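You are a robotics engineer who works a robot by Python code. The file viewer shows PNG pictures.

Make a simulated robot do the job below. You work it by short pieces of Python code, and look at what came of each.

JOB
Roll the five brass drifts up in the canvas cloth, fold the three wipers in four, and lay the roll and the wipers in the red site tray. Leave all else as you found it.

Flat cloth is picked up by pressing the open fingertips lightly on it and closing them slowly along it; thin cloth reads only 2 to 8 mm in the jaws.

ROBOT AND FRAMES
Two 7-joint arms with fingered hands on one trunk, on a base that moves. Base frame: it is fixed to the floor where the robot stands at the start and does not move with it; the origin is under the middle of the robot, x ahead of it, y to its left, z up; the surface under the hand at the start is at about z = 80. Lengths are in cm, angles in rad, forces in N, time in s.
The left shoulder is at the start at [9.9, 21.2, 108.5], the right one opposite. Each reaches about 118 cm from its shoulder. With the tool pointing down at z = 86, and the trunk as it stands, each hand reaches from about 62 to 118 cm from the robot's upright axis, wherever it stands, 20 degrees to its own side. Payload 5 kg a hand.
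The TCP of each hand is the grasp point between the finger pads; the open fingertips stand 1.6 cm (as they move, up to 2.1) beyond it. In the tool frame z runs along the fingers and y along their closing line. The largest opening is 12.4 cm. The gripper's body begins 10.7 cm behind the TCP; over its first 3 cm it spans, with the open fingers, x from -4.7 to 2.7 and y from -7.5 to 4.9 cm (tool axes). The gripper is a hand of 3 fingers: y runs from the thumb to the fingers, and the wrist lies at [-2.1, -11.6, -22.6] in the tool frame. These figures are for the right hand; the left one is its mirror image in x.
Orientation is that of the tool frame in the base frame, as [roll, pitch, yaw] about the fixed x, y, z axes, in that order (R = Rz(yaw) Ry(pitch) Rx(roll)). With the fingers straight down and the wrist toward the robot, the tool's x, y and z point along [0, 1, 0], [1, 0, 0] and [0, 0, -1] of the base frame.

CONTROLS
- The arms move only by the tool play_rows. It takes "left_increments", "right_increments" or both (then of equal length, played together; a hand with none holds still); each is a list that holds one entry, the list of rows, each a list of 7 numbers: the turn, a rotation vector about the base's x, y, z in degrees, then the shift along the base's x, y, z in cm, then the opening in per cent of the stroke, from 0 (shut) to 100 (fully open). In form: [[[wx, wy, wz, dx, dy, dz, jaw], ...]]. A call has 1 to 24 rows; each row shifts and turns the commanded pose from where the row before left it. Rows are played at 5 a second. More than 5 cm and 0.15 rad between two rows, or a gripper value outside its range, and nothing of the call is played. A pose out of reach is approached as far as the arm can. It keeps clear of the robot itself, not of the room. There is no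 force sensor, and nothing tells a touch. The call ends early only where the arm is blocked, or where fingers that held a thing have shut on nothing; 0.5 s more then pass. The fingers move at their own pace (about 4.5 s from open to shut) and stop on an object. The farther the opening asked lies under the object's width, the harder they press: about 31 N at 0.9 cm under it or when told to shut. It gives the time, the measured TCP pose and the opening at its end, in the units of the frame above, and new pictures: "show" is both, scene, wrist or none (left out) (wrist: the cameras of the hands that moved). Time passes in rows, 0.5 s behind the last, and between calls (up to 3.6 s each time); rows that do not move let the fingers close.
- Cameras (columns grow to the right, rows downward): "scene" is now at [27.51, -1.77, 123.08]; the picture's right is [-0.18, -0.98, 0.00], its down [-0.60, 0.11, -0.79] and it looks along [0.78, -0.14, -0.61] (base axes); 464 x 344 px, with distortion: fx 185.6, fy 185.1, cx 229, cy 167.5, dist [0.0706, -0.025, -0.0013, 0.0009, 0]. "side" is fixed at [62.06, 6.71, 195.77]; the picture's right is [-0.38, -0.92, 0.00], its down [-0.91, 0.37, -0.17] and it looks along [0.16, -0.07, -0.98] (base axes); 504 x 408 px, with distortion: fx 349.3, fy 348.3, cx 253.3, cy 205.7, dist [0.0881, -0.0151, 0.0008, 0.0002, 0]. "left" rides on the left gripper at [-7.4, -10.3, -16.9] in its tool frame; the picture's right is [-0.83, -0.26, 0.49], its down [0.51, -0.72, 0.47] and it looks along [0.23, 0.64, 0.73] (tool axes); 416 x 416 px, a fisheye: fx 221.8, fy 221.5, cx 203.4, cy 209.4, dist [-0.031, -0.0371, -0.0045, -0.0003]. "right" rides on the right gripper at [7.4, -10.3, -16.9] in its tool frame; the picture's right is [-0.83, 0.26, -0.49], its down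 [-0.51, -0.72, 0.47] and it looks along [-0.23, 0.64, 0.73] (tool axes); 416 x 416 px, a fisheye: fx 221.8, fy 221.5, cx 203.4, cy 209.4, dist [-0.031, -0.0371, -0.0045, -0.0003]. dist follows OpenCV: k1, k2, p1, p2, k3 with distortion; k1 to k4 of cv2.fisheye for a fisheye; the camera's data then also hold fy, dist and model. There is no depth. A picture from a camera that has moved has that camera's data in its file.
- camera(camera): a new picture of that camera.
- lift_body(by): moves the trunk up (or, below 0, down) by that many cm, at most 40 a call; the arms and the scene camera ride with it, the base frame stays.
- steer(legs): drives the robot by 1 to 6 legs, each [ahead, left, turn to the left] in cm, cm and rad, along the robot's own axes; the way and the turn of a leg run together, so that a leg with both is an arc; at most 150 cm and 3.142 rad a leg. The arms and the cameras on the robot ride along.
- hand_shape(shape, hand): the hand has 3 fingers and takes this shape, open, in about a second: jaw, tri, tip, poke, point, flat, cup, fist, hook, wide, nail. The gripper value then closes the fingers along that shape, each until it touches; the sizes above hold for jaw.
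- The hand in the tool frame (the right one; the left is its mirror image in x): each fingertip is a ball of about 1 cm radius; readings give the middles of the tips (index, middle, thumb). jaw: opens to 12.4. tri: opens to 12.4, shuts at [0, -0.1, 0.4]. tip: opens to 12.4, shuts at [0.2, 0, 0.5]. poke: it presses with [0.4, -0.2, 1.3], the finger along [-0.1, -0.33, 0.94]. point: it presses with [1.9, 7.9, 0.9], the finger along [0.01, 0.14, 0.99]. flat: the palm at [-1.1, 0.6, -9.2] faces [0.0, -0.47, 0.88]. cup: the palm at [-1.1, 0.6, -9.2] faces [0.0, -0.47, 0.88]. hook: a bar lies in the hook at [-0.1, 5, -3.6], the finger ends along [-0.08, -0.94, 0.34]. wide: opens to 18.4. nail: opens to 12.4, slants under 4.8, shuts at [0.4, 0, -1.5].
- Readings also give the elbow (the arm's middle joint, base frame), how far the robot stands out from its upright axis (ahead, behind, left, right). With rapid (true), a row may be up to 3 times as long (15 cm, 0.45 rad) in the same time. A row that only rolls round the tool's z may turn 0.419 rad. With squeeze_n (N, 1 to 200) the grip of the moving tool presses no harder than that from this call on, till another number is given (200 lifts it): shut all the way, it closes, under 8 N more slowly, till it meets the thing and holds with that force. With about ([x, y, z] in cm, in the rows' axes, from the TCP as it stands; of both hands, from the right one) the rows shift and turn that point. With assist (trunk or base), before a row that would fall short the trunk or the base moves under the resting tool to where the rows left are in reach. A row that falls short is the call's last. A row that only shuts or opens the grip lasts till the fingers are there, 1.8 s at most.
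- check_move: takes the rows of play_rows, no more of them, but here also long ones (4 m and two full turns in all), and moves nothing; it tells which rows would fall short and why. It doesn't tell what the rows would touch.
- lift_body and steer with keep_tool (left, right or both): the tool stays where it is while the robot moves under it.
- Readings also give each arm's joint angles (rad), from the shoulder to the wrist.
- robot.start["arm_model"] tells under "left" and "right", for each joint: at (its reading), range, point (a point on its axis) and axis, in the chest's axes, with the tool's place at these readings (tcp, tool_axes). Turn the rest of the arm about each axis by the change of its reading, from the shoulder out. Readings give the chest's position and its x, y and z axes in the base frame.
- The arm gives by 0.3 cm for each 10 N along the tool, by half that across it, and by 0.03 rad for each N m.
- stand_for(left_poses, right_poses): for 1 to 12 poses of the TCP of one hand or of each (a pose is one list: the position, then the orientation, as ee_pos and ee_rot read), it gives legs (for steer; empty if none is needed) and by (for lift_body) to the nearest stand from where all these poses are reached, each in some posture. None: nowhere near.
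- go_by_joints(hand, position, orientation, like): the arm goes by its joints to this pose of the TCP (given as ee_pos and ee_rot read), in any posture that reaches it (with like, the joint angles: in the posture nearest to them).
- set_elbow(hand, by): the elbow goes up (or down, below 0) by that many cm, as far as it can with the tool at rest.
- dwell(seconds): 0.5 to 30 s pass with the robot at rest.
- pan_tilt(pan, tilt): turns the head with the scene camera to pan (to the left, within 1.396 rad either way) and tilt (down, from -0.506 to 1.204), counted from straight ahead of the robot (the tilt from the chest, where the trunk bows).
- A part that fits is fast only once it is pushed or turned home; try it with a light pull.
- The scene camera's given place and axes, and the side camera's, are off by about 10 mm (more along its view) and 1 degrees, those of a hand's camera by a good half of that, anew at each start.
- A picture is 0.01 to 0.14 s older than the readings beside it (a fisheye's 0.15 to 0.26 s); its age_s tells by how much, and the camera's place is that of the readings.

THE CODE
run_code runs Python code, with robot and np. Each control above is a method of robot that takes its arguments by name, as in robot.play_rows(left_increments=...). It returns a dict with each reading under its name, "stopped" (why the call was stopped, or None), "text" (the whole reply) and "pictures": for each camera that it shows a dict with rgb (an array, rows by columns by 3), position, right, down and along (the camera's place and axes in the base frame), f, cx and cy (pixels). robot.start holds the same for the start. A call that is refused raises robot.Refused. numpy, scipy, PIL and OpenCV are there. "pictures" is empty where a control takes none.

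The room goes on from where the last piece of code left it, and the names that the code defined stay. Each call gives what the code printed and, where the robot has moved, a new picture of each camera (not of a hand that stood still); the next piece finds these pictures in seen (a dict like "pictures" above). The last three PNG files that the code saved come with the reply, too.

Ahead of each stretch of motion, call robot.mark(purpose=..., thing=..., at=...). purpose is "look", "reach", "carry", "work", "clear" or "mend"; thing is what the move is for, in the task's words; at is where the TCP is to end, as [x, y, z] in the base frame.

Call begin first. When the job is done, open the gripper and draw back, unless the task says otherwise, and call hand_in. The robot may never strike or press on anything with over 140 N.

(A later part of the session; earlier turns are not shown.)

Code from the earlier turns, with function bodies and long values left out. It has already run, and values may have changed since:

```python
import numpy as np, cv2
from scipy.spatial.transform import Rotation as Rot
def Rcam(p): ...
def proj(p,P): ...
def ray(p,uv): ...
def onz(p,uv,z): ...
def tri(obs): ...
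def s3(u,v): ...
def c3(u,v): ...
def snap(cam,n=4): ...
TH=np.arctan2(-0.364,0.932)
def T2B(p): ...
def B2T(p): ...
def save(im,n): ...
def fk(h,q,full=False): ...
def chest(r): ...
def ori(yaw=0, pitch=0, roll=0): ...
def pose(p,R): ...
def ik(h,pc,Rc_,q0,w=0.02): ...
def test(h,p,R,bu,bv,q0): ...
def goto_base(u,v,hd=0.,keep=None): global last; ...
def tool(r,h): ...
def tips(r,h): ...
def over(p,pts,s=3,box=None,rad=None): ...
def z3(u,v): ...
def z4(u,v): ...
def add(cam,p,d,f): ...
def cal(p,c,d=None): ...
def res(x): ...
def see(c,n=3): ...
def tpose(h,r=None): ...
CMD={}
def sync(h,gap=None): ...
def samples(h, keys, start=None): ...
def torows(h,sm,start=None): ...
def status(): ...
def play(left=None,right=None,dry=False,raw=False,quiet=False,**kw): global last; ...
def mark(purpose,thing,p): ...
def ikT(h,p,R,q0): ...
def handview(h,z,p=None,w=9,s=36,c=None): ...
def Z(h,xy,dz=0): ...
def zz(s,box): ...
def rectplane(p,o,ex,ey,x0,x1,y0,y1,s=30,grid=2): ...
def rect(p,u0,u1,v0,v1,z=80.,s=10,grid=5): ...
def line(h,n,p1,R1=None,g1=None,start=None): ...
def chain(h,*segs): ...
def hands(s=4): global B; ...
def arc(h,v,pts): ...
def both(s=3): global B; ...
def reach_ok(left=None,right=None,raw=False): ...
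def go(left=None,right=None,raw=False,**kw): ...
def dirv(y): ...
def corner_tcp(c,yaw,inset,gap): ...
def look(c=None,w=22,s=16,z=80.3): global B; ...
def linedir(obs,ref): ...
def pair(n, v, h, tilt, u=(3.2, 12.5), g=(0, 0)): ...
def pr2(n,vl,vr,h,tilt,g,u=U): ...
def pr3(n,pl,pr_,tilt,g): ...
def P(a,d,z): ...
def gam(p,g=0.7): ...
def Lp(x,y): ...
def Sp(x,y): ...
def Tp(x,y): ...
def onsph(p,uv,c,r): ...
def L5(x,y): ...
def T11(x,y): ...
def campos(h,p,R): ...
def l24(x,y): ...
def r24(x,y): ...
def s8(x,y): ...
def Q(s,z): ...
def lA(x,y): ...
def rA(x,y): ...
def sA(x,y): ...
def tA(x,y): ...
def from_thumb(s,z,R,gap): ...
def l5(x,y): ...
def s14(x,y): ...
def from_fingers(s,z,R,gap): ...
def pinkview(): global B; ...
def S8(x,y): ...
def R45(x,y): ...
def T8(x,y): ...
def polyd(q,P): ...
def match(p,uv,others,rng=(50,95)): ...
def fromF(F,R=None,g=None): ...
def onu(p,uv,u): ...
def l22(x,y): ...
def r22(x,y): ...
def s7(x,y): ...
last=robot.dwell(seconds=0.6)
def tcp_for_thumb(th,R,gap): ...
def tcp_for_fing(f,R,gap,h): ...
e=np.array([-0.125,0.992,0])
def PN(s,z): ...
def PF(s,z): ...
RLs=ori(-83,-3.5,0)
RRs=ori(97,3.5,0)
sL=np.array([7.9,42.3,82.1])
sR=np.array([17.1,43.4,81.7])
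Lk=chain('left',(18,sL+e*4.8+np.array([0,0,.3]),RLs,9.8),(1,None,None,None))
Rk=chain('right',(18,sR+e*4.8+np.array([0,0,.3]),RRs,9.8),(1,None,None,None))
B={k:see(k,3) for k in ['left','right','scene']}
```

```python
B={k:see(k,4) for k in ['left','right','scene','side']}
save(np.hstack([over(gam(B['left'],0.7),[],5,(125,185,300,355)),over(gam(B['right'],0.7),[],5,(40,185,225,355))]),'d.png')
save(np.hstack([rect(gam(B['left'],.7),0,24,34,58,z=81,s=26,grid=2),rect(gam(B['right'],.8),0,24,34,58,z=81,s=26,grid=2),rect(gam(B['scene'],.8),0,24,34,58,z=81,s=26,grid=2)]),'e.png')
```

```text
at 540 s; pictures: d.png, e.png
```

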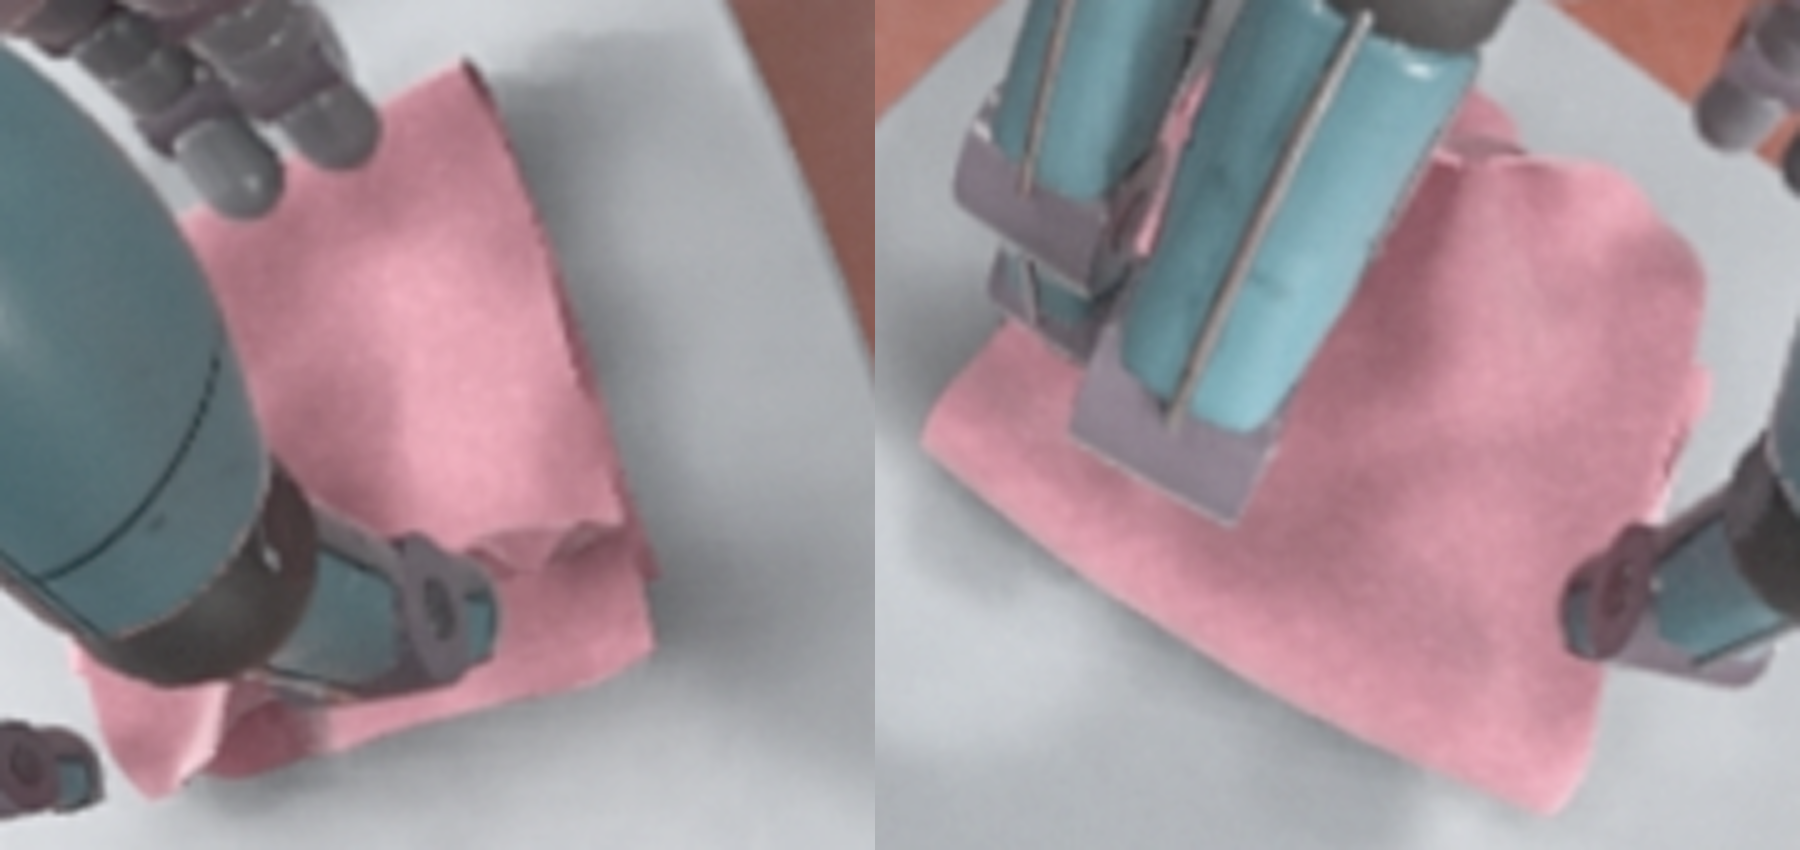

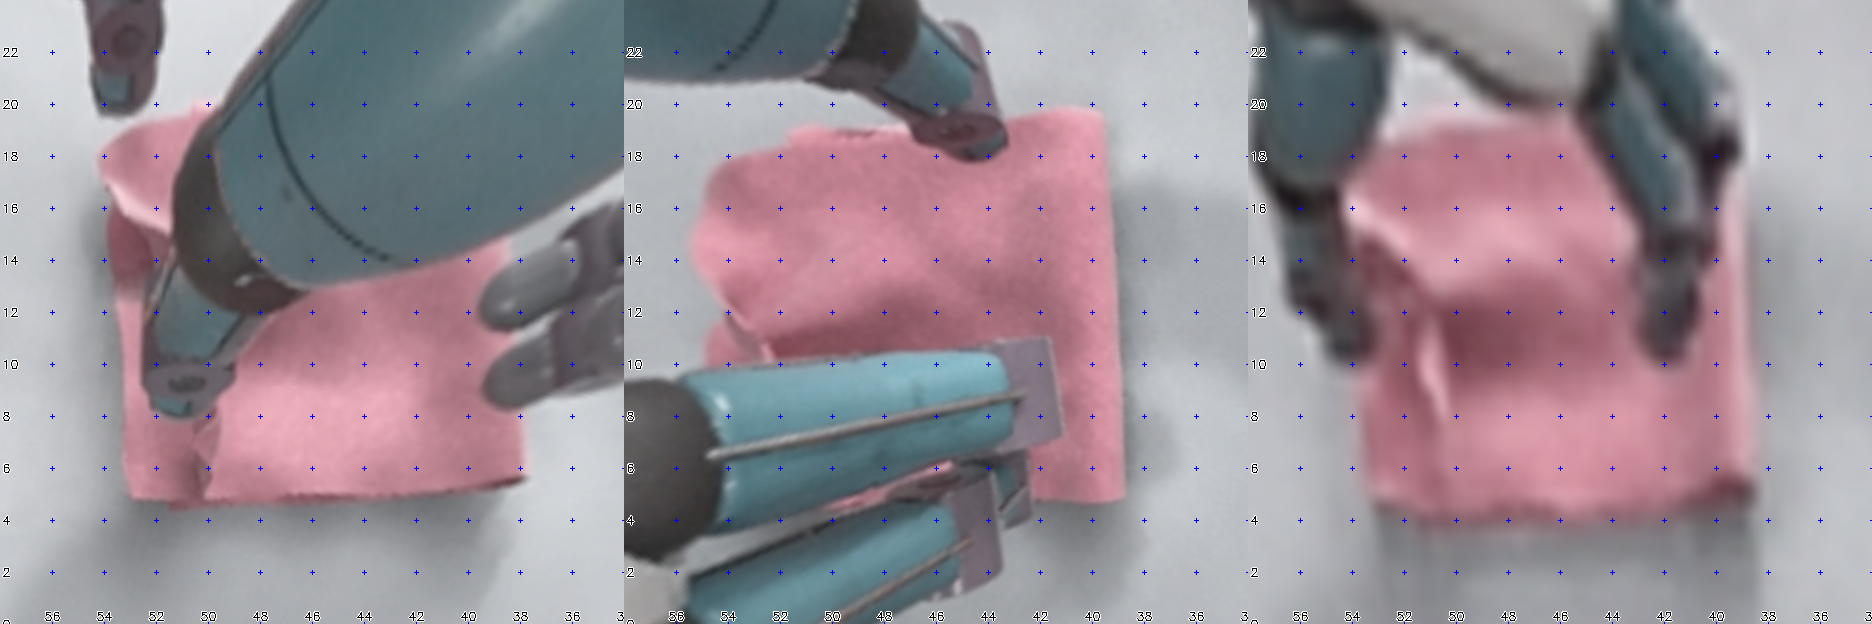

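```python
print(B2T(onz(B['side'],np.array([[152,381],[193,380]]),4)).round(1))
def pose6(p,R):
    Rb=Rot.from_euler('z',TH).as_matrix()@R
    return [float(x) for x in T2B(p)]+[float(x) for x in Rot.from_matrix(Rb).as_euler('xyz')]
print(pose6(*tpose('left')),last['left_ee_pos'],last['left_ee_rot'])
def SF(Ls,Rs):
    r=robot.stand_for(left_poses=[pose6(*x) for x in Ls],right_poses=[pose6(*x) for x in Rs])
    print(r['text'] if isinstance(r,dict) else r)
RL=ori(-90,-1,0);RR=ori(90,4,0)
SF([((45,19,82),RL),((45,29,97),RL)],[((54.2,19,82),RR),((54.2,29,97),RR)])
SF([((45,19,82),RL),((45,29,97),RL),((7.6,42,82),RL)],[((54.2,19,82),RR),((54.2,29,97),RR),((16.8,42,82),RR)])
```

```text
[[-49.9  46.1   4. ]
 [-50.1  25.8   4. ]]
[82.22, 55.3, 86.88, -3.0839999999999996, 0.0, -0.248] [82.22, 55.3, 86.88] [-3.084, 0.0, -0.248]
legs: [[45.0, -7.5, 0.0]]
by: 0.0
legs: [[45.0, -22.5, 0.0], [0.0, 0.0, 0.262]]
by: 0.0
at 540 s; pictures: scene, side
```

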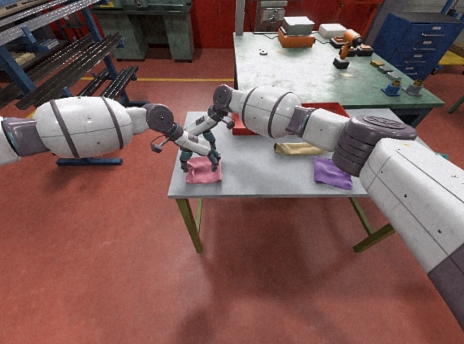

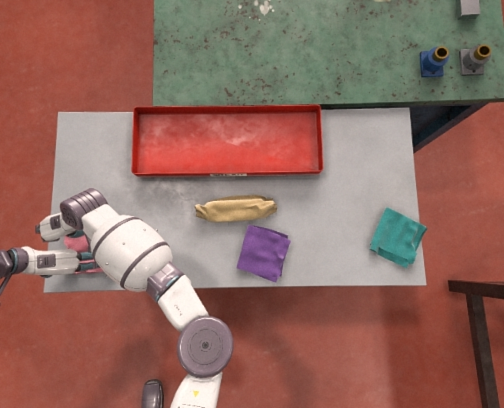

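```python
def can(h,p,R,n=10):
    sm=samples(h,[(n,np.array(p,float),R,None)])
    t=robot.check_move(**{h+'_increments':[torows(h,sm)]})['text']
    return ('every row is in reach' in t),t
def maxu(h,v,z,R,lo=15,hi=70):
    for _ in range(6):
        m=(lo+hi)/2
        if can(h,(m,v,z),R)[0]: lo=m
        else: hi=m
    return round(lo+61.6,1)
for dv in (-10,0,10):
    print(dv,'right',[maxu('right',35.9+dv,z,ori(90,4,0)) for z in (82,97)],'left',[maxu('left',35.9+dv,z,ori(-90,-1,0)) for z in (82,97)])
print(can('right',(40,36,82),ori(90,4,0))[1])
print(last['text'])
```

```text
-10 right [92.1, 94.6] left [76.6, 76.6]
0 right [92.1, 94.6] left [92.1, 76.6]
10 right [90.3, 92.9] left [92.9, 95.5]
right hand would fall short: row 6, 7, 8, 9, 10 (row 6: the arm is stretched; short by 2.1 cm and 0.0 rad; the last pose is in reach with the trunk moved by -30.0 cm; with assist the robot looks for a place from which the rows are in reach)
right fingertips at the last pose, as now bent (base frame): [[110.1, 38.6, 81.9], [112.5, 37.8, 82.0], [106.8, 27.7, 81.3]]
time: 540.3
left_ee_pos: [82.22, 55.3, 86.88]
left_ee_rot: [-3.084, 0.0, -0.248]
left_finger_gap: 8.84
left_shape: jaw
left_fingertips: [[-0.79, 5.4, 0.51], [1.57, 5.43, 0.48], [0.12, -5.57, 0.43]]
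left_joint angles: [1.752, 0.813, -1.662, 1.693, 1.77, -0.86, -0.712]
left_elbow: [71.3, 104.8, 120.61]
right_ee_pos: [91.5, 53.08, 86.78]
right_ee_rot: [3.079, 0.004, 2.895]
right_finger_gap: 9.2
right_shape: jaw
right_fingertips: [[0.84, 5.66, 0.47], [-1.59, 5.74, 0.42], [0.0, -5.78, 0.29]]
right_joint angles: [1.66, 0.272, -1.471, 1.127, 1.897, -1.028, -1.051]
right_elbow: [49.91, 22.9, 114.51]
left joints allow a turn about the tool's z of: [1.396, -2.793]
right joints allow a turn about the tool's z of: [1.396, -1.222]
trunk travel left (down, up): [-47.6, 8.8]
robot x, y, heading: [14.22, 69.99, -0.378]
stands out: [89.0, 26.0, 62.0, 39.0]
chest position: [17.72, 68.6, 129.32]
chest axes: [[0.8566, -0.34, -0.3882], [0.3689, 0.9295, 0.0], [0.3608, -0.1432, 0.9216]]
head pan, tilt: [0.002, 0.848]
stopped in row 4 (left hand): the held thing left the tool; the commanded pose is now the measured one
at 540 s; pictures: scene, side
```

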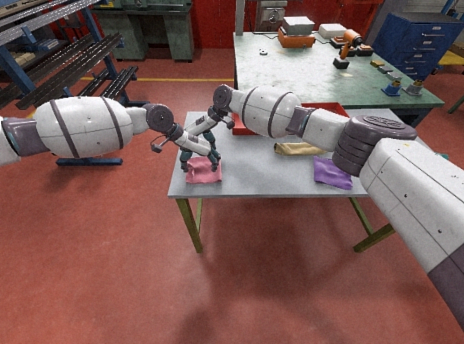

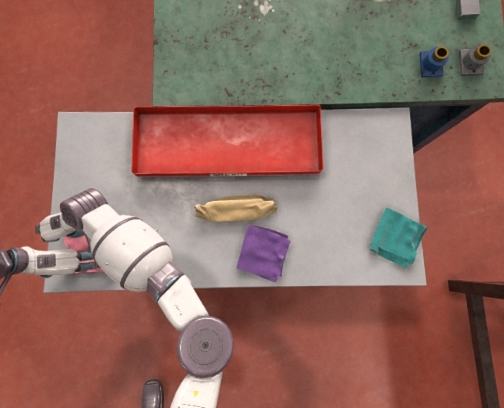

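```python
def can2(pl,Rl,pr,Rr,n=16):
    sl=samples('left',[(n,np.array(pl,float),Rl,None)]);sr=samples('right',[(n,np.array(pr,float),Rr,None)])
    t=robot.check_move(left_increments=[torows('left',sl)],right_increments=[torows('right',sr)])['text']
    return ('every row is in reach' in t),t
for dist in (55,50,45,41,38):
    for dv in (-8,0,8):
        ok,t=can2((dist-61.6,35.9+dv,82),ori(-90,0,0),(dist-61.6+9.2,35.9+dv,82),ori(90,3,0))
        print(dist,dv,ok,'' if ok else t[:160].replace('\n',' | '))
print(robot.start['arm_model']['right'])
```

```text
55 -8 True 
55 0 True 
55 8 True 
50 -8 True 
50 0 True 
50 8 True 
45 -8 True 
45 0 True 
45 8 True 
41 -8 True 
41 0 True 
41 8 True 
38 -8 True 
38 0 True 
38 8 True 
{'at': [1.85494, 1.00199, -0.93689, 2.33438, -2.09876, 1.70763, -2.01812], 'range': [[-1.15192, 2.96706], [-0.40143, 2.56563], [-2.56563, 2.56563], [0.03491, 2.51327], [-2.86234, 2.86234], [-2.00713, 2.00713], [-3.00197, 3.00197]], 'point': [[2.0, -12.8, 0.0], [2.0, -21.17, 0.0], [9.42, -33.27, 2.17], [28.48, -59.92, 9.95], [30.93, -48.37, 18.49], [30.73, -21.46, 31.82], [36.0, -21.47, 30.25]], 'axis': [[0.0, -1.0, 0.0], [0.2803, 0.0, -0.9599], [0.5171, -0.8425, 0.151], [-0.7048, -0.3191, 0.6336], [-0.0067, 0.8961, 0.4438], [-0.2577, 0.4273, -0.8666], [0.9581, -0.0031, -0.2864]], 'slides': [False, False, False, False, False, False, False], 'tcp': [53.43, -19.43, 20.51], 'tool_axes': [[0.0013, 1.0, -0.0066], [0.8053, 0.0028, 0.5928], [0.5928, -0.0061, -0.8053]]}
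at 540 s; pictures: scene, side
```

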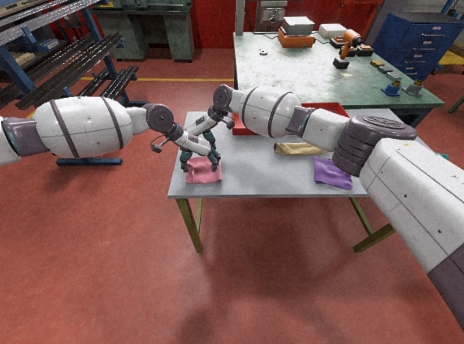

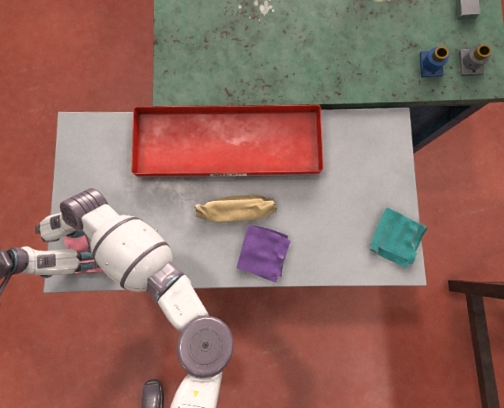

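```python
def rel(p,b): return np.array(p,float)+np.array([-61.6-b[0],35.9-b[1],0])
def test(b,Lk,Rk):
    L_=[(k[0],rel(k[1],b),k[2],None) for k in Lk];R_=[(k[0],rel(k[1],b),k[2],None) for k in Rk]
    return reach_ok(left=L_,right=R_)
for b in [(-38,20),(-42,12),(-46,5),(-38,5)]:
    print(b,test(b,[(10,(24.7,11.5,90),ori(0,0,0)),(3,(24.7,11.5,81.5),ori(0,0,0)),(3,(26,11.5,90),ori(0,0,0)),(4,(40,13.5,90),ori(0,-20,0)),(4,(40,13.5,83),ori(0,-35,0))],
                   [(10,(24.7,-11.5,90),ori(0,0,0)),(3,(24.7,-11.5,81.5),ori(0,0,0)),(3,(26,-11.5,90),ori(0,0,0)),(4,(40,-9.5,90),ori(0,-20,0)),(4,(40,-9.5,83),ori(0,-35,0))]))
S=see('side',6)
save(rect(S,14,40,-20,20,z=81.5,s=30,grid=2),'a.png')
save(np.vstack([rect(S,32,63,-34,38,z=84.7,s=16,grid=2),rect(S,32,63,-34,38,z=80.2,s=16,grid=2)]),'b.png')
```

```text
(-38, 20) True
(-42, 12) True
(-46, 5) True
(-38, 5) True
at 540 s; pictures: scene, side, a.png, b.png
```

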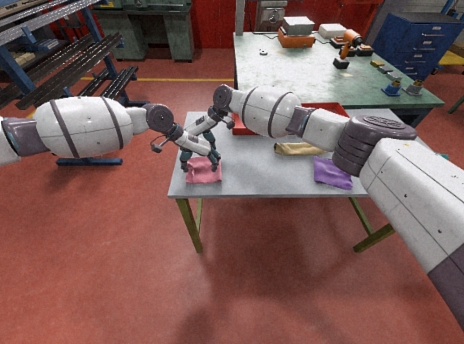

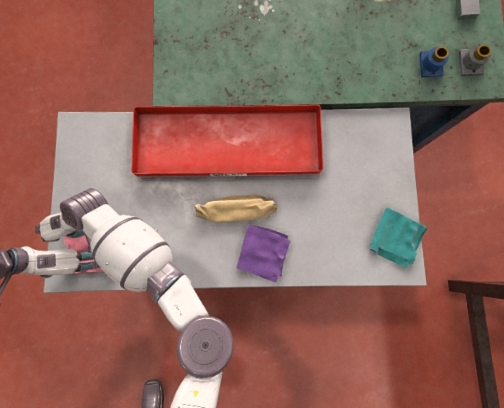

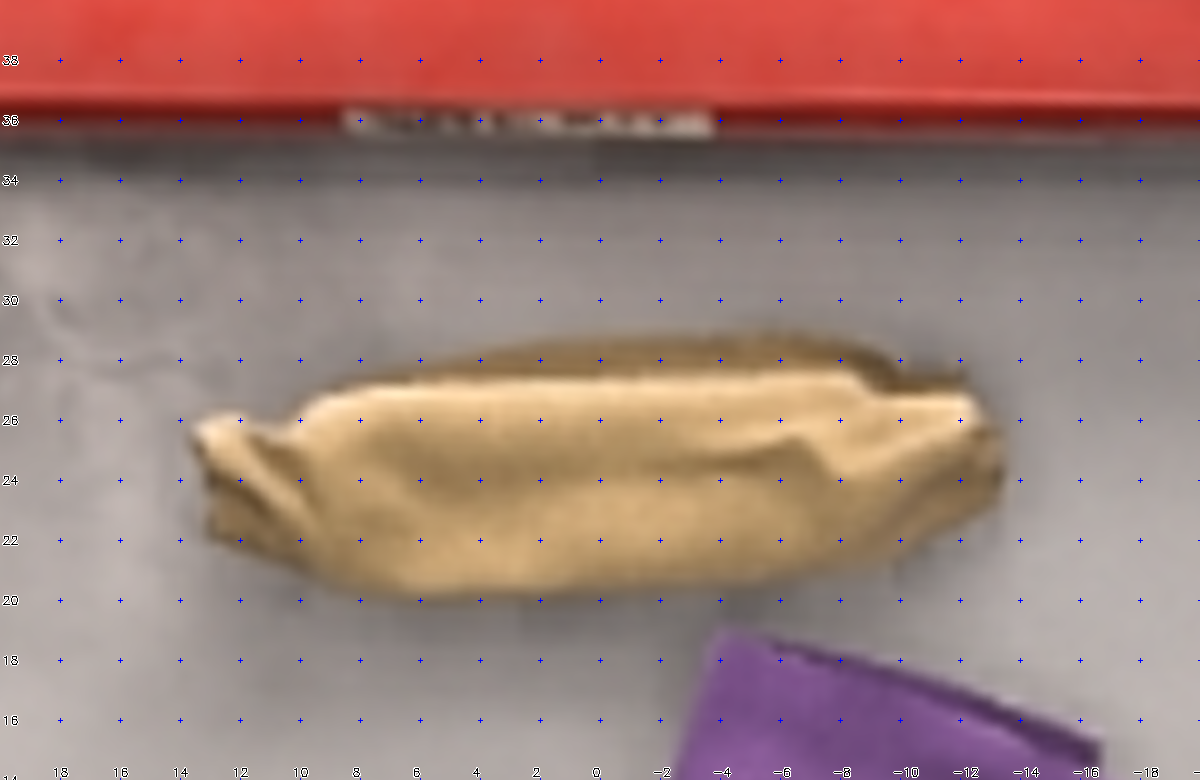

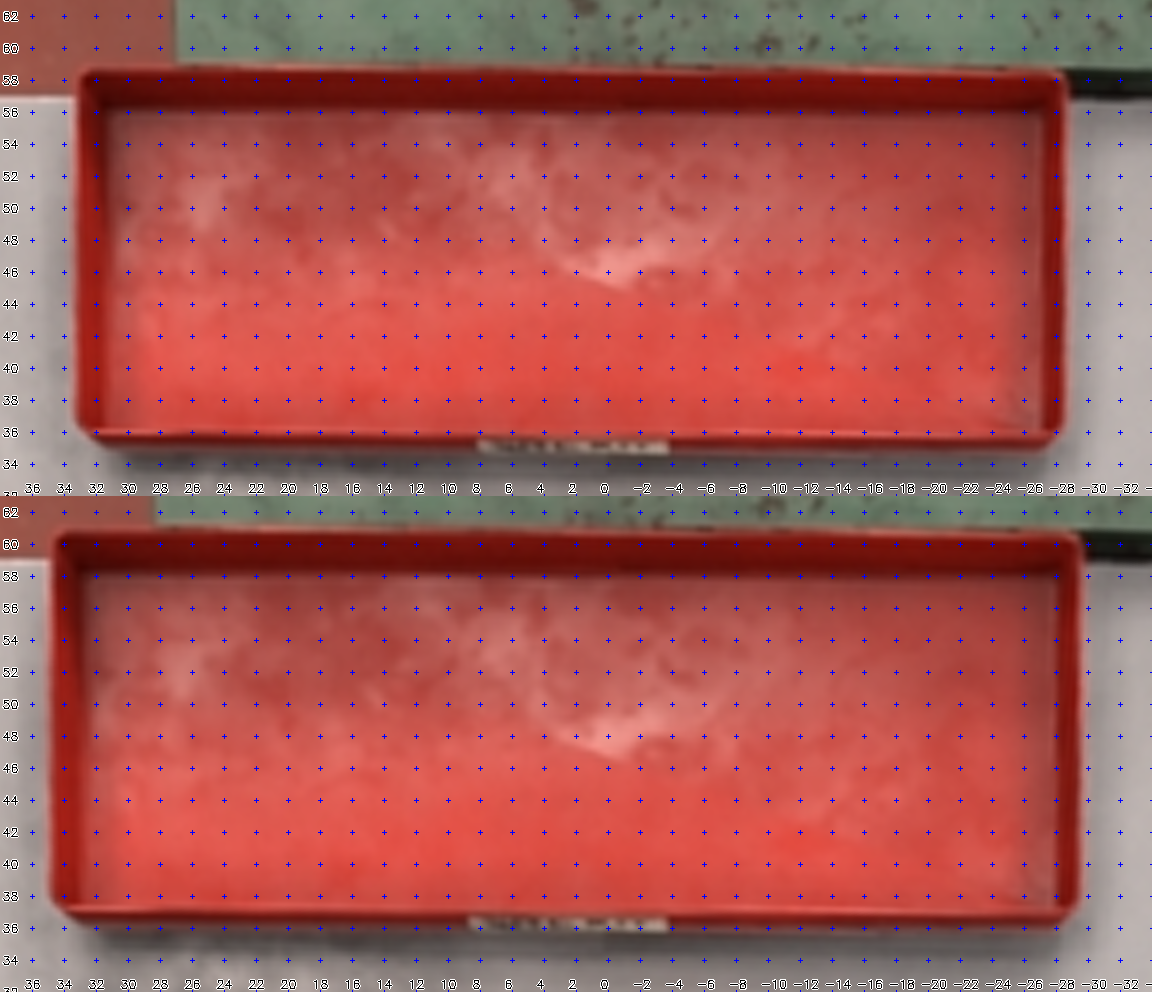

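```python
b=(-38,20)
tL=np.array([24.2,11.6,91.]);tR=np.array([24.8,-11.6,91.])
Lk=[(4,np.array([7,47,90.]),ori(-80,0,0),8.8),(16,rel(tL,b),ori(0,0,0),8.8)]
Rk=[(4,np.array([16.5,43,90.]),ori(92,2,0),8.8),(16,rel(tR,b),ori(0,0,0),8.8)]
mark('reach','roll',(24.5,0,82))
go(left=Lk,right=Rk)
r=goto_base(b[0],b[1],0.);print(r['stopped'],r['robot x, y, heading'],B2T([r['robot x, y, heading'][0],r['robot x, y, heading'][1],0]))
sync('left',8.8);sync('right',8.8);status()
B={k:see(k,3) for k in ['left','right','scene','side']}
save(np.hstack([rect(B['left'],14,38,0,22,z=81.3,s=30,grid=2),rect(B['right'],14,38,-22,0,z=81.3,s=30,grid=2)]),'a.png')
```

```text
left at [ 0.63 27.53 91.  ] err [0.03 0.03 0.  ] rot [-0.29  0.21  0.03] gap 8.82 tips [-0.79  5.4   0.51  1.63  5.29  0.45 -0.01 -5.49  0.24] q [ 1.67  0.44 -1.59  2.03  0.62 -1.58  1.61] elb [-12.94  74.07 115.2 ]
right at [ 1.26  4.24 90.95] err [ 0.06 -0.06 -0.05] rot [ 0.29 -0.09 -0.26] gap 8.69 tips [ 0.83  5.46  0.48 -1.64  5.37  0.52  0.05 -5.49  0.26] q [ 1.65  1.27 -1.57  2.16  0.73 -1.03  1.14] elb [-39.54 -29.94 123.  ]
None [30.72, 46.38, -0.375] [-37.62  19.96   0.  ]
left at [24.51 12.13 91.14] err [0. 0. 0.] rot [0. 0. 0.] gap 8.82 tips [-0.79  5.4   0.51  1.63  5.29  0.45 -0.01 -5.49  0.24] q [ 1.67  0.44 -1.59  2.03  0.62 -1.58  1.6 ] elb [ 10.9   58.38 115.29]
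right at [ 25.27 -11.12  91.16] err [0. 0. 0.] rot [0. 0. 0.] gap 8.69 tips [ 0.83  5.46  0.48 -1.6   5.36  0.42  0.05 -5.49  0.26] q [ 1.65  1.27 -1.57  2.16  0.73 -1.03  1.14] elb [-15.09 -45.71 123.  ]
at 547 s; pictures: scene, right, left, side, a.png
```

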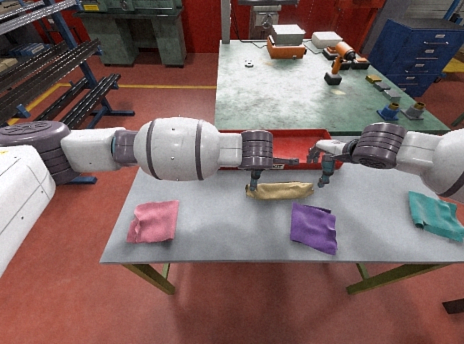

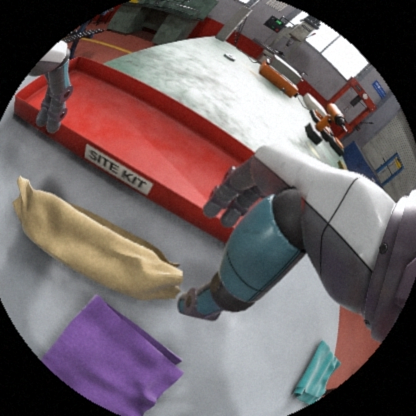

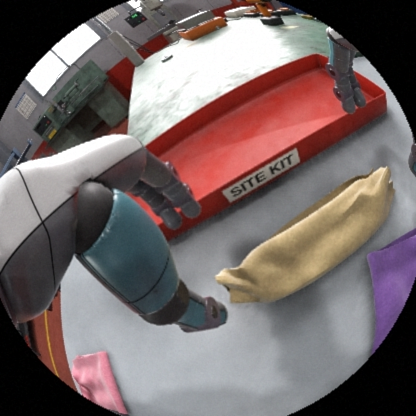

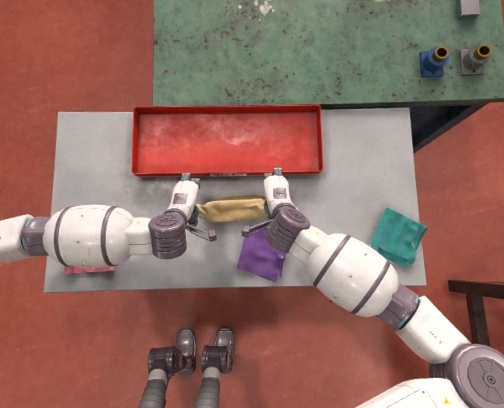

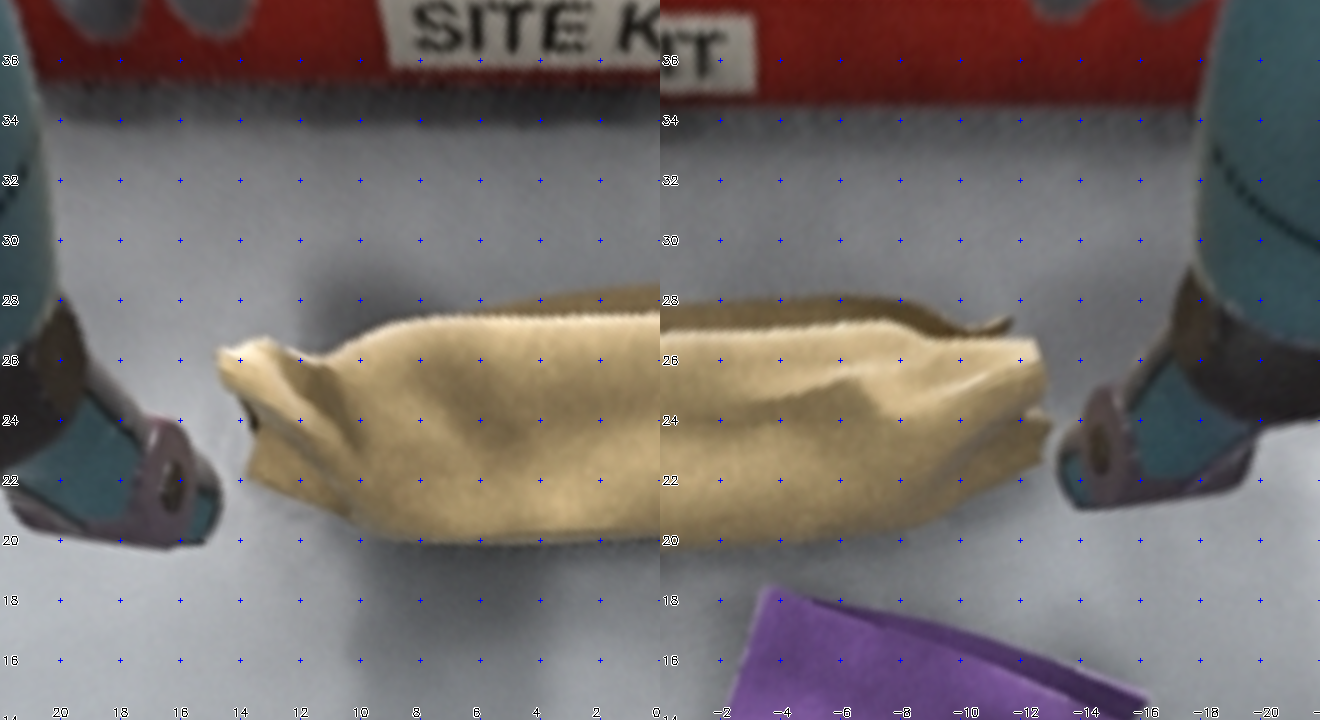

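```python
R0=ori(0,1.5,0)
gL_=np.array([23.9,12.0,81.6]);gR_=np.array([24.5,-11.0,81.2])
go(left=[(5,gL_+np.array([0,0,2.5]),R0,7.6),(4,gL_,R0,7.6),(1,)],right=[(5,gR_+np.array([0,0,2.8]),R0,7.6),(4,gR_,R0,7.6),(1,)])
hands()
save(np.hstack([handview('left',81,B['left'],w=8),handview('right',81,B['right'],w=8)]),'b.png')
```

```text
left at [24.15 11.85 81.82] err [ 0.25 -0.15  0.22] rot [-0.12  0.49  0.15] gap 7.5 tips [-0.73  4.8   0.48  1.57  4.65  0.46 -0.03 -4.88  0.34] q [ 1.56  0.43 -1.68  1.96  0.46 -1.49  1.64] elb [  9.34  57.75 110.41]
right at [ 24.7  -11.1   81.49] err [ 0.2  -0.1   0.29] rot [ 0.29  0.78 -0.14] gap 7.48 tips [ 0.88  4.88  0.53 -1.56  4.79  0.52 -0.13 -4.93  0.36] q [ 1.5   1.22 -1.61  2.09  0.52 -0.93  1.26] elb [-14.07 -44.79 119.28]
at 549 s; pictures: scene, right, left, side, a.png, b.png
```

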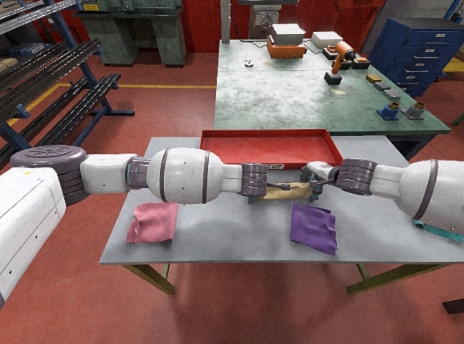

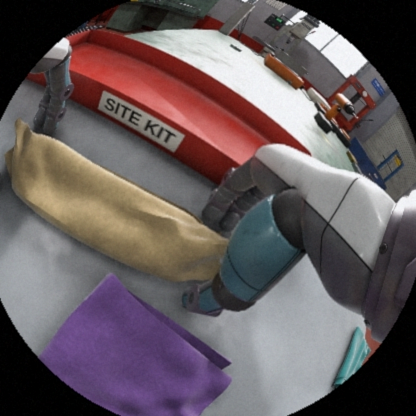

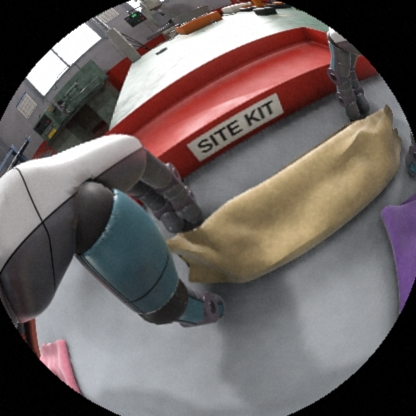

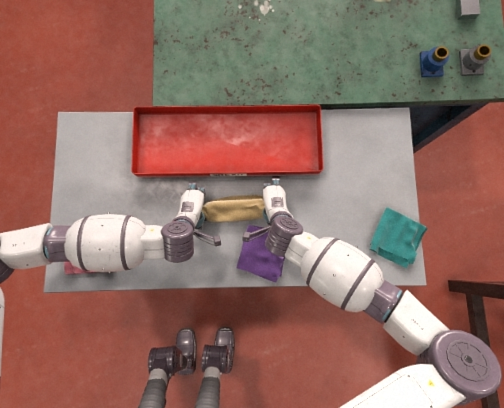

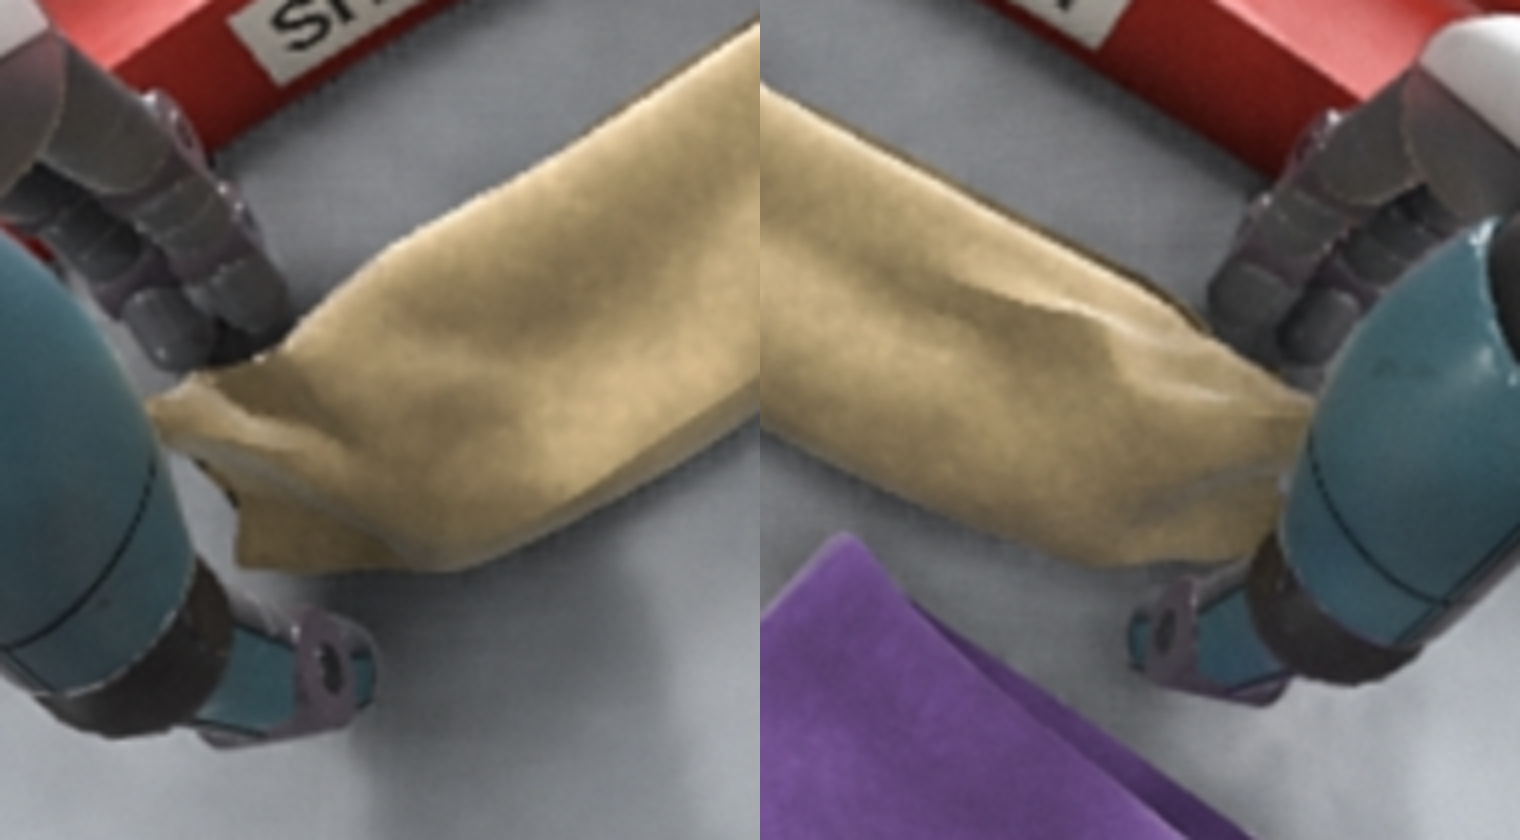

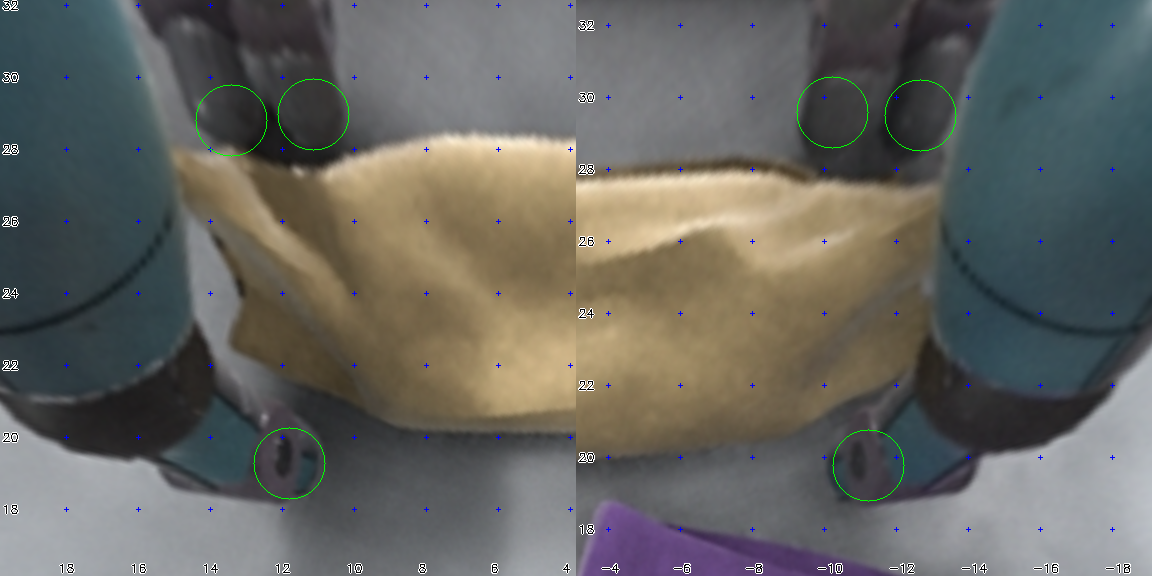

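```python
mark('carry','roll',(40,1,83))
gL_=np.array([23.9,11.65,81.6])
Lk=chain('left',(2,gL_,R0,6.6),(12,gL_,R0,0.),(4,None,None,0.))
Rk=chain('right',(2,gR_,R0,6.6),(12,gR_,R0,0.),(4,None,None,0.))
go(left=Lk,right=Rk,raw=True,squeeze_n=200)
hands()
```

```text
STOPPED stopped in row 3 (left hand): the held thing left the tool; the commanded pose is now the measured one
time: 551.0
left_ee_pos: [85.37, 15.99, 81.86]
left_ee_rot: [3.124, 0.004, 1.203]
left_finger_gap: 6.49
left_shape: jaw
left_fingertips: [[-0.74, 4.05, 0.45], [1.51, 4.02, 0.54], [-0.01, -4.76, 0.27]]
left_joint angles: [1.564, 0.421, -1.676, 1.957, 0.456, -1.496, 1.644]
left_elbow: [88.21, 64.21, 110.2]
right_ee_pos: [77.77, -5.28, 81.53]
right_ee_rot: [3.126, -0.007, 1.194]
right_finger_gap: 6.64
right_shape: jaw
right_fingertips: [[0.93, 4.09, 0.52], [-1.7, 4.01, 0.5], [-0.13, -4.93, 0.36]]
right_joint angles: [1.497, 1.216, -1.602, 2.087, 0.515, -0.932, 1.267]
right_elbow: [29.1, -22.5, 119.28]
left joints allow a turn about the tool's z of: [1.222, -1.396]
right joints allow a turn about the tool's z of: [1.92, -0.698]
trunk travel left (down, up): [-47.6, 8.8]
robot x, y, heading: [30.51, 46.62, -0.374]
stands out: [71.0, 26.0, 45.0, 73.0]
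chest position: [34.44, 44.96, 129.26]
chest axes: [[0.858, -0.3344, -0.3898], [0.3632, 0.9317, 0.0], [0.3632, -0.1416, 0.9209]]
head pan, tilt: [0.002, 0.848]
stopped in row 3 (left hand): the held thing left the tool; the commanded pose is now the measured one
left at [24.34 11.54 81.86] err [ 0.44 -0.11  0.26] rot [-0.23  0.49  0.26] gap 6.49 tips [-0.74  4.05  0.45  1.51  4.02  0.54 -0.01 -4.76  0.27] q [ 1.56  0.42 -1.68  1.96  0.46 -1.5   1.64] elb [  9.44  57.48 110.2 ]
right at [ 25.   -11.04  81.53] err [ 0.5  -0.04  0.33] rot [ 0.4   0.61 -0.25] gap 6.64 tips [ 0.93  4.09  0.52 -1.7   4.01  0.5  -0.13 -4.93  0.36] q [ 1.5   1.22 -1.6   2.09  0.52 -0.93  1.27] elb [-14.07 -44.79 119.28]
Traceback (most recent call last):
  File "code192", line 6, in <module>
    go(left=Lk,right=Rk,raw=True,squeeze_n=200)
    ~~^^^^^^^^^^^^^^^^^^^^^^^^^^^^^^^^^^^^^^^^^
  File "code55", line 14, in go
    return play(left=left,right=right,raw=raw,**kw)
  File "code10", line 57, in play
    raise RuntimeError('stopped')
RuntimeError: stopped
at 551 s; pictures: scene, right, left, side
```

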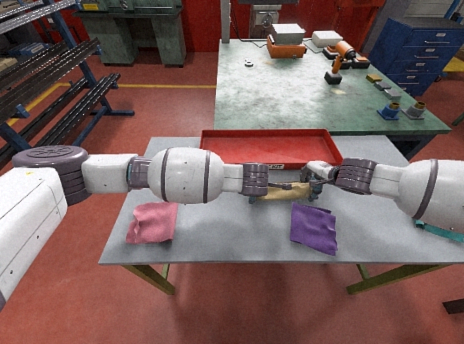

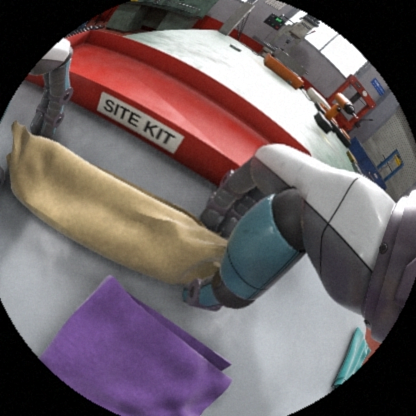

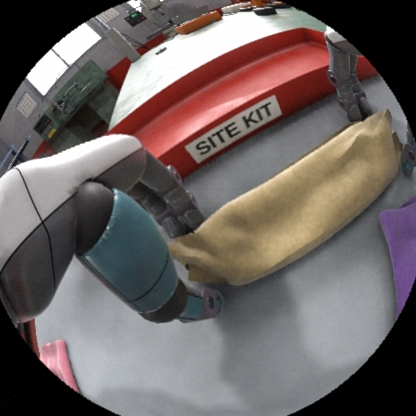

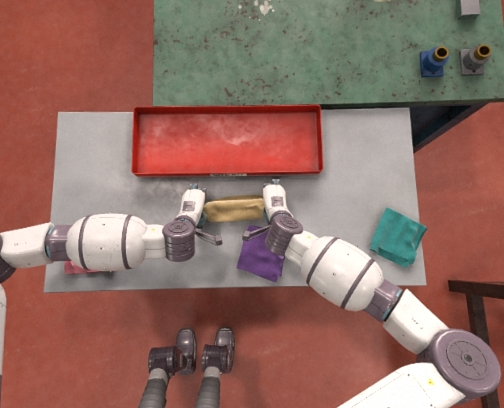

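```python
sync('left',6.5);sync('right',6.6)
R0=ori(0,0.5,0)
gL_=np.array([24.1,11.6,81.8]);gR_=np.array([24.7,-11.05,81.45])
Lk=chain('left',(1,gL_,R0,6.0),(12,gL_,R0,0.),(4,None,None,0.))
Rk=chain('right',(1,gR_,R0,6.0),(12,gR_,R0,0.),(4,None,None,0.))
go(left=Lk,right=Rk,raw=True,squeeze_n=200)
hands()
```

```text
STOPPED stopped in row 2 (left hand): the held thing left the tool; the commanded pose is now the measured one
time: 553.1
left_ee_pos: [85.11, 16.13, 81.88]
left_ee_rot: [3.129, -0.005, 1.194]
left_finger_gap: 5.63
left_shape: jaw
left_fingertips: [[-0.79, 3.68, 0.54], [1.61, 3.72, 0.38], [-0.03, -4.01, 0.42]]
left_joint angles: [1.564, 0.419, -1.677, 1.96, 0.463, -1.499, 1.634]
left_elbow: [88.19, 64.22, 110.29]
right_ee_pos: [77.33, -5.18, 81.55]
right_ee_rot: [3.133, 0.002, 1.203]
right_finger_gap: 5.52
right_shape: jaw
right_fingertips: [[0.78, 3.73, 0.49], [-1.58, 3.8, 0.53], [0.04, -3.94, 0.32]]
right_joint angles: [1.497, 1.22, -1.604, 2.094, 0.52, -0.937, 1.253]
right_elbow: [28.99, -22.49, 119.39]
left joints allow a turn about the tool's z of: [1.222, -1.396]
right joints allow a turn about the tool's z of: [1.92, -0.698]
trunk travel left (down, up): [-47.5, 8.8]
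robot x, y, heading: [30.51, 46.62, -0.374]
stands out: [71.0, 26.0, 45.0, 73.0]
chest position: [34.4, 44.98, 129.29]
chest axes: [[0.8584, -0.3345, -0.389], [0.3631, 0.9318, 0.0], [0.3625, -0.1412, 0.9212]]
head pan, tilt: [0.002, 0.848]
stopped in row 2 (left hand): the held thing left the tool; the commanded pose is now the measured one
left at [24.05 11.57 81.88] err [-0.05 -0.03  0.08] rot [ 0.29 -0.22 -0.26] gap 5.63 tips [-0.79  3.68  0.54  1.61  3.72  0.38 -0.03 -4.01  0.42] q [ 1.56  0.42 -1.68  1.96  0.46 -1.5   1.63] elb [  9.42  57.49 110.29]
right at [ 24.55 -11.11  81.55] err [-0.15 -0.06  0.1 ] rot [-0.11  0.01  0.26] gap 5.52 tips [ 0.78  3.73  0.49 -1.58  3.8   0.53  0.04 -3.94  0.32] q [ 1.5   1.22 -1.6   2.09  0.52 -0.94  1.25] elb [-14.18 -44.82 119.39]
Traceback (most recent call last):
  File "code193", line 7, in <module>
    go(left=Lk,right=Rk,raw=True,squeeze_n=200)
    ~~^^^^^^^^^^^^^^^^^^^^^^^^^^^^^^^^^^^^^^^^^
  File "code55", line 14, in go
    return play(left=left,right=right,raw=raw,**kw)
  File "code10", line 57, in play
    raise RuntimeError('stopped')
RuntimeError: stopped
at 553 s; pictures: scene, right, left, side
```

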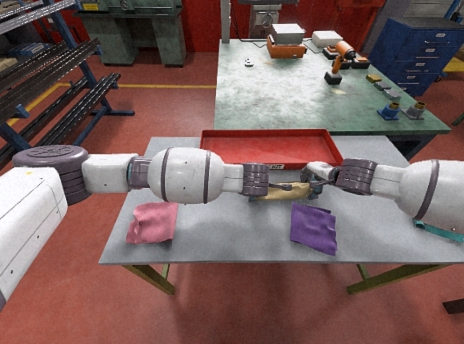

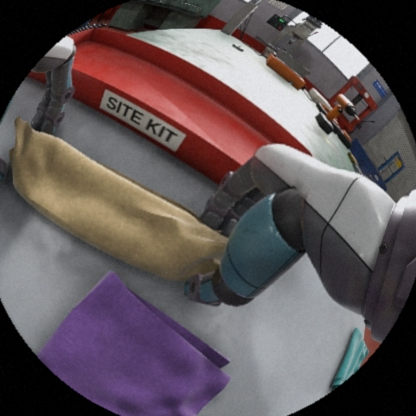

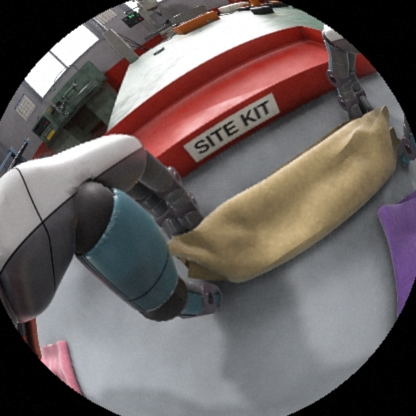

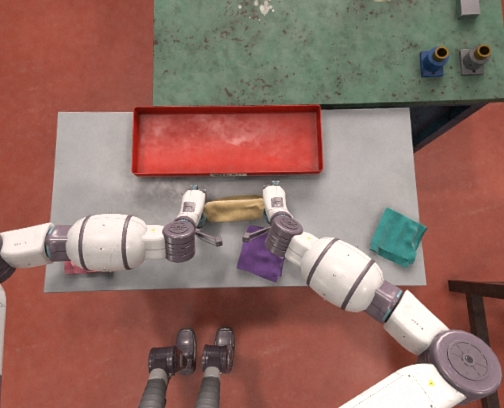

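```python
sync('left',5.6);sync('right',5.5)
gL_=np.array([24.05,11.6,81.8]);gR_=np.array([24.6,-11.05,81.45])
Lk=[[gL_,R0,0.]]*6;Rk=[[gR_,R0,0.]]*6
try: go(left=Lk,right=Rk,raw=True,squeeze_n=200)
except RuntimeError: pass
hands()
```

```text
left at [24.   11.59 81.92] err [-0.05 -0.01  0.12] rot [ 0.29 -0.11 -0.26] gap 2.09 tips [-0.83  1.71  0.49  1.48  1.93  0.53  0.   -2.42  0.45] q [ 1.56  0.42 -1.68  1.96  0.46 -1.5   1.63] elb [  9.42  57.49 110.29]
right at [ 24.59 -11.    81.6 ] err [-0.01  0.05  0.15] rot [-0.06  0.12  0.32] gap 1.52 tips [ 0.82  1.5   0.51 -1.45  1.42  0.5  -0.07 -2.39  0.38] q [ 1.5   1.22 -1.6   2.09  0.53 -0.94  1.25] elb [-14.08 -44.8  119.3 ]
at 556 s; pictures: scene, right, left, side, a.png
```

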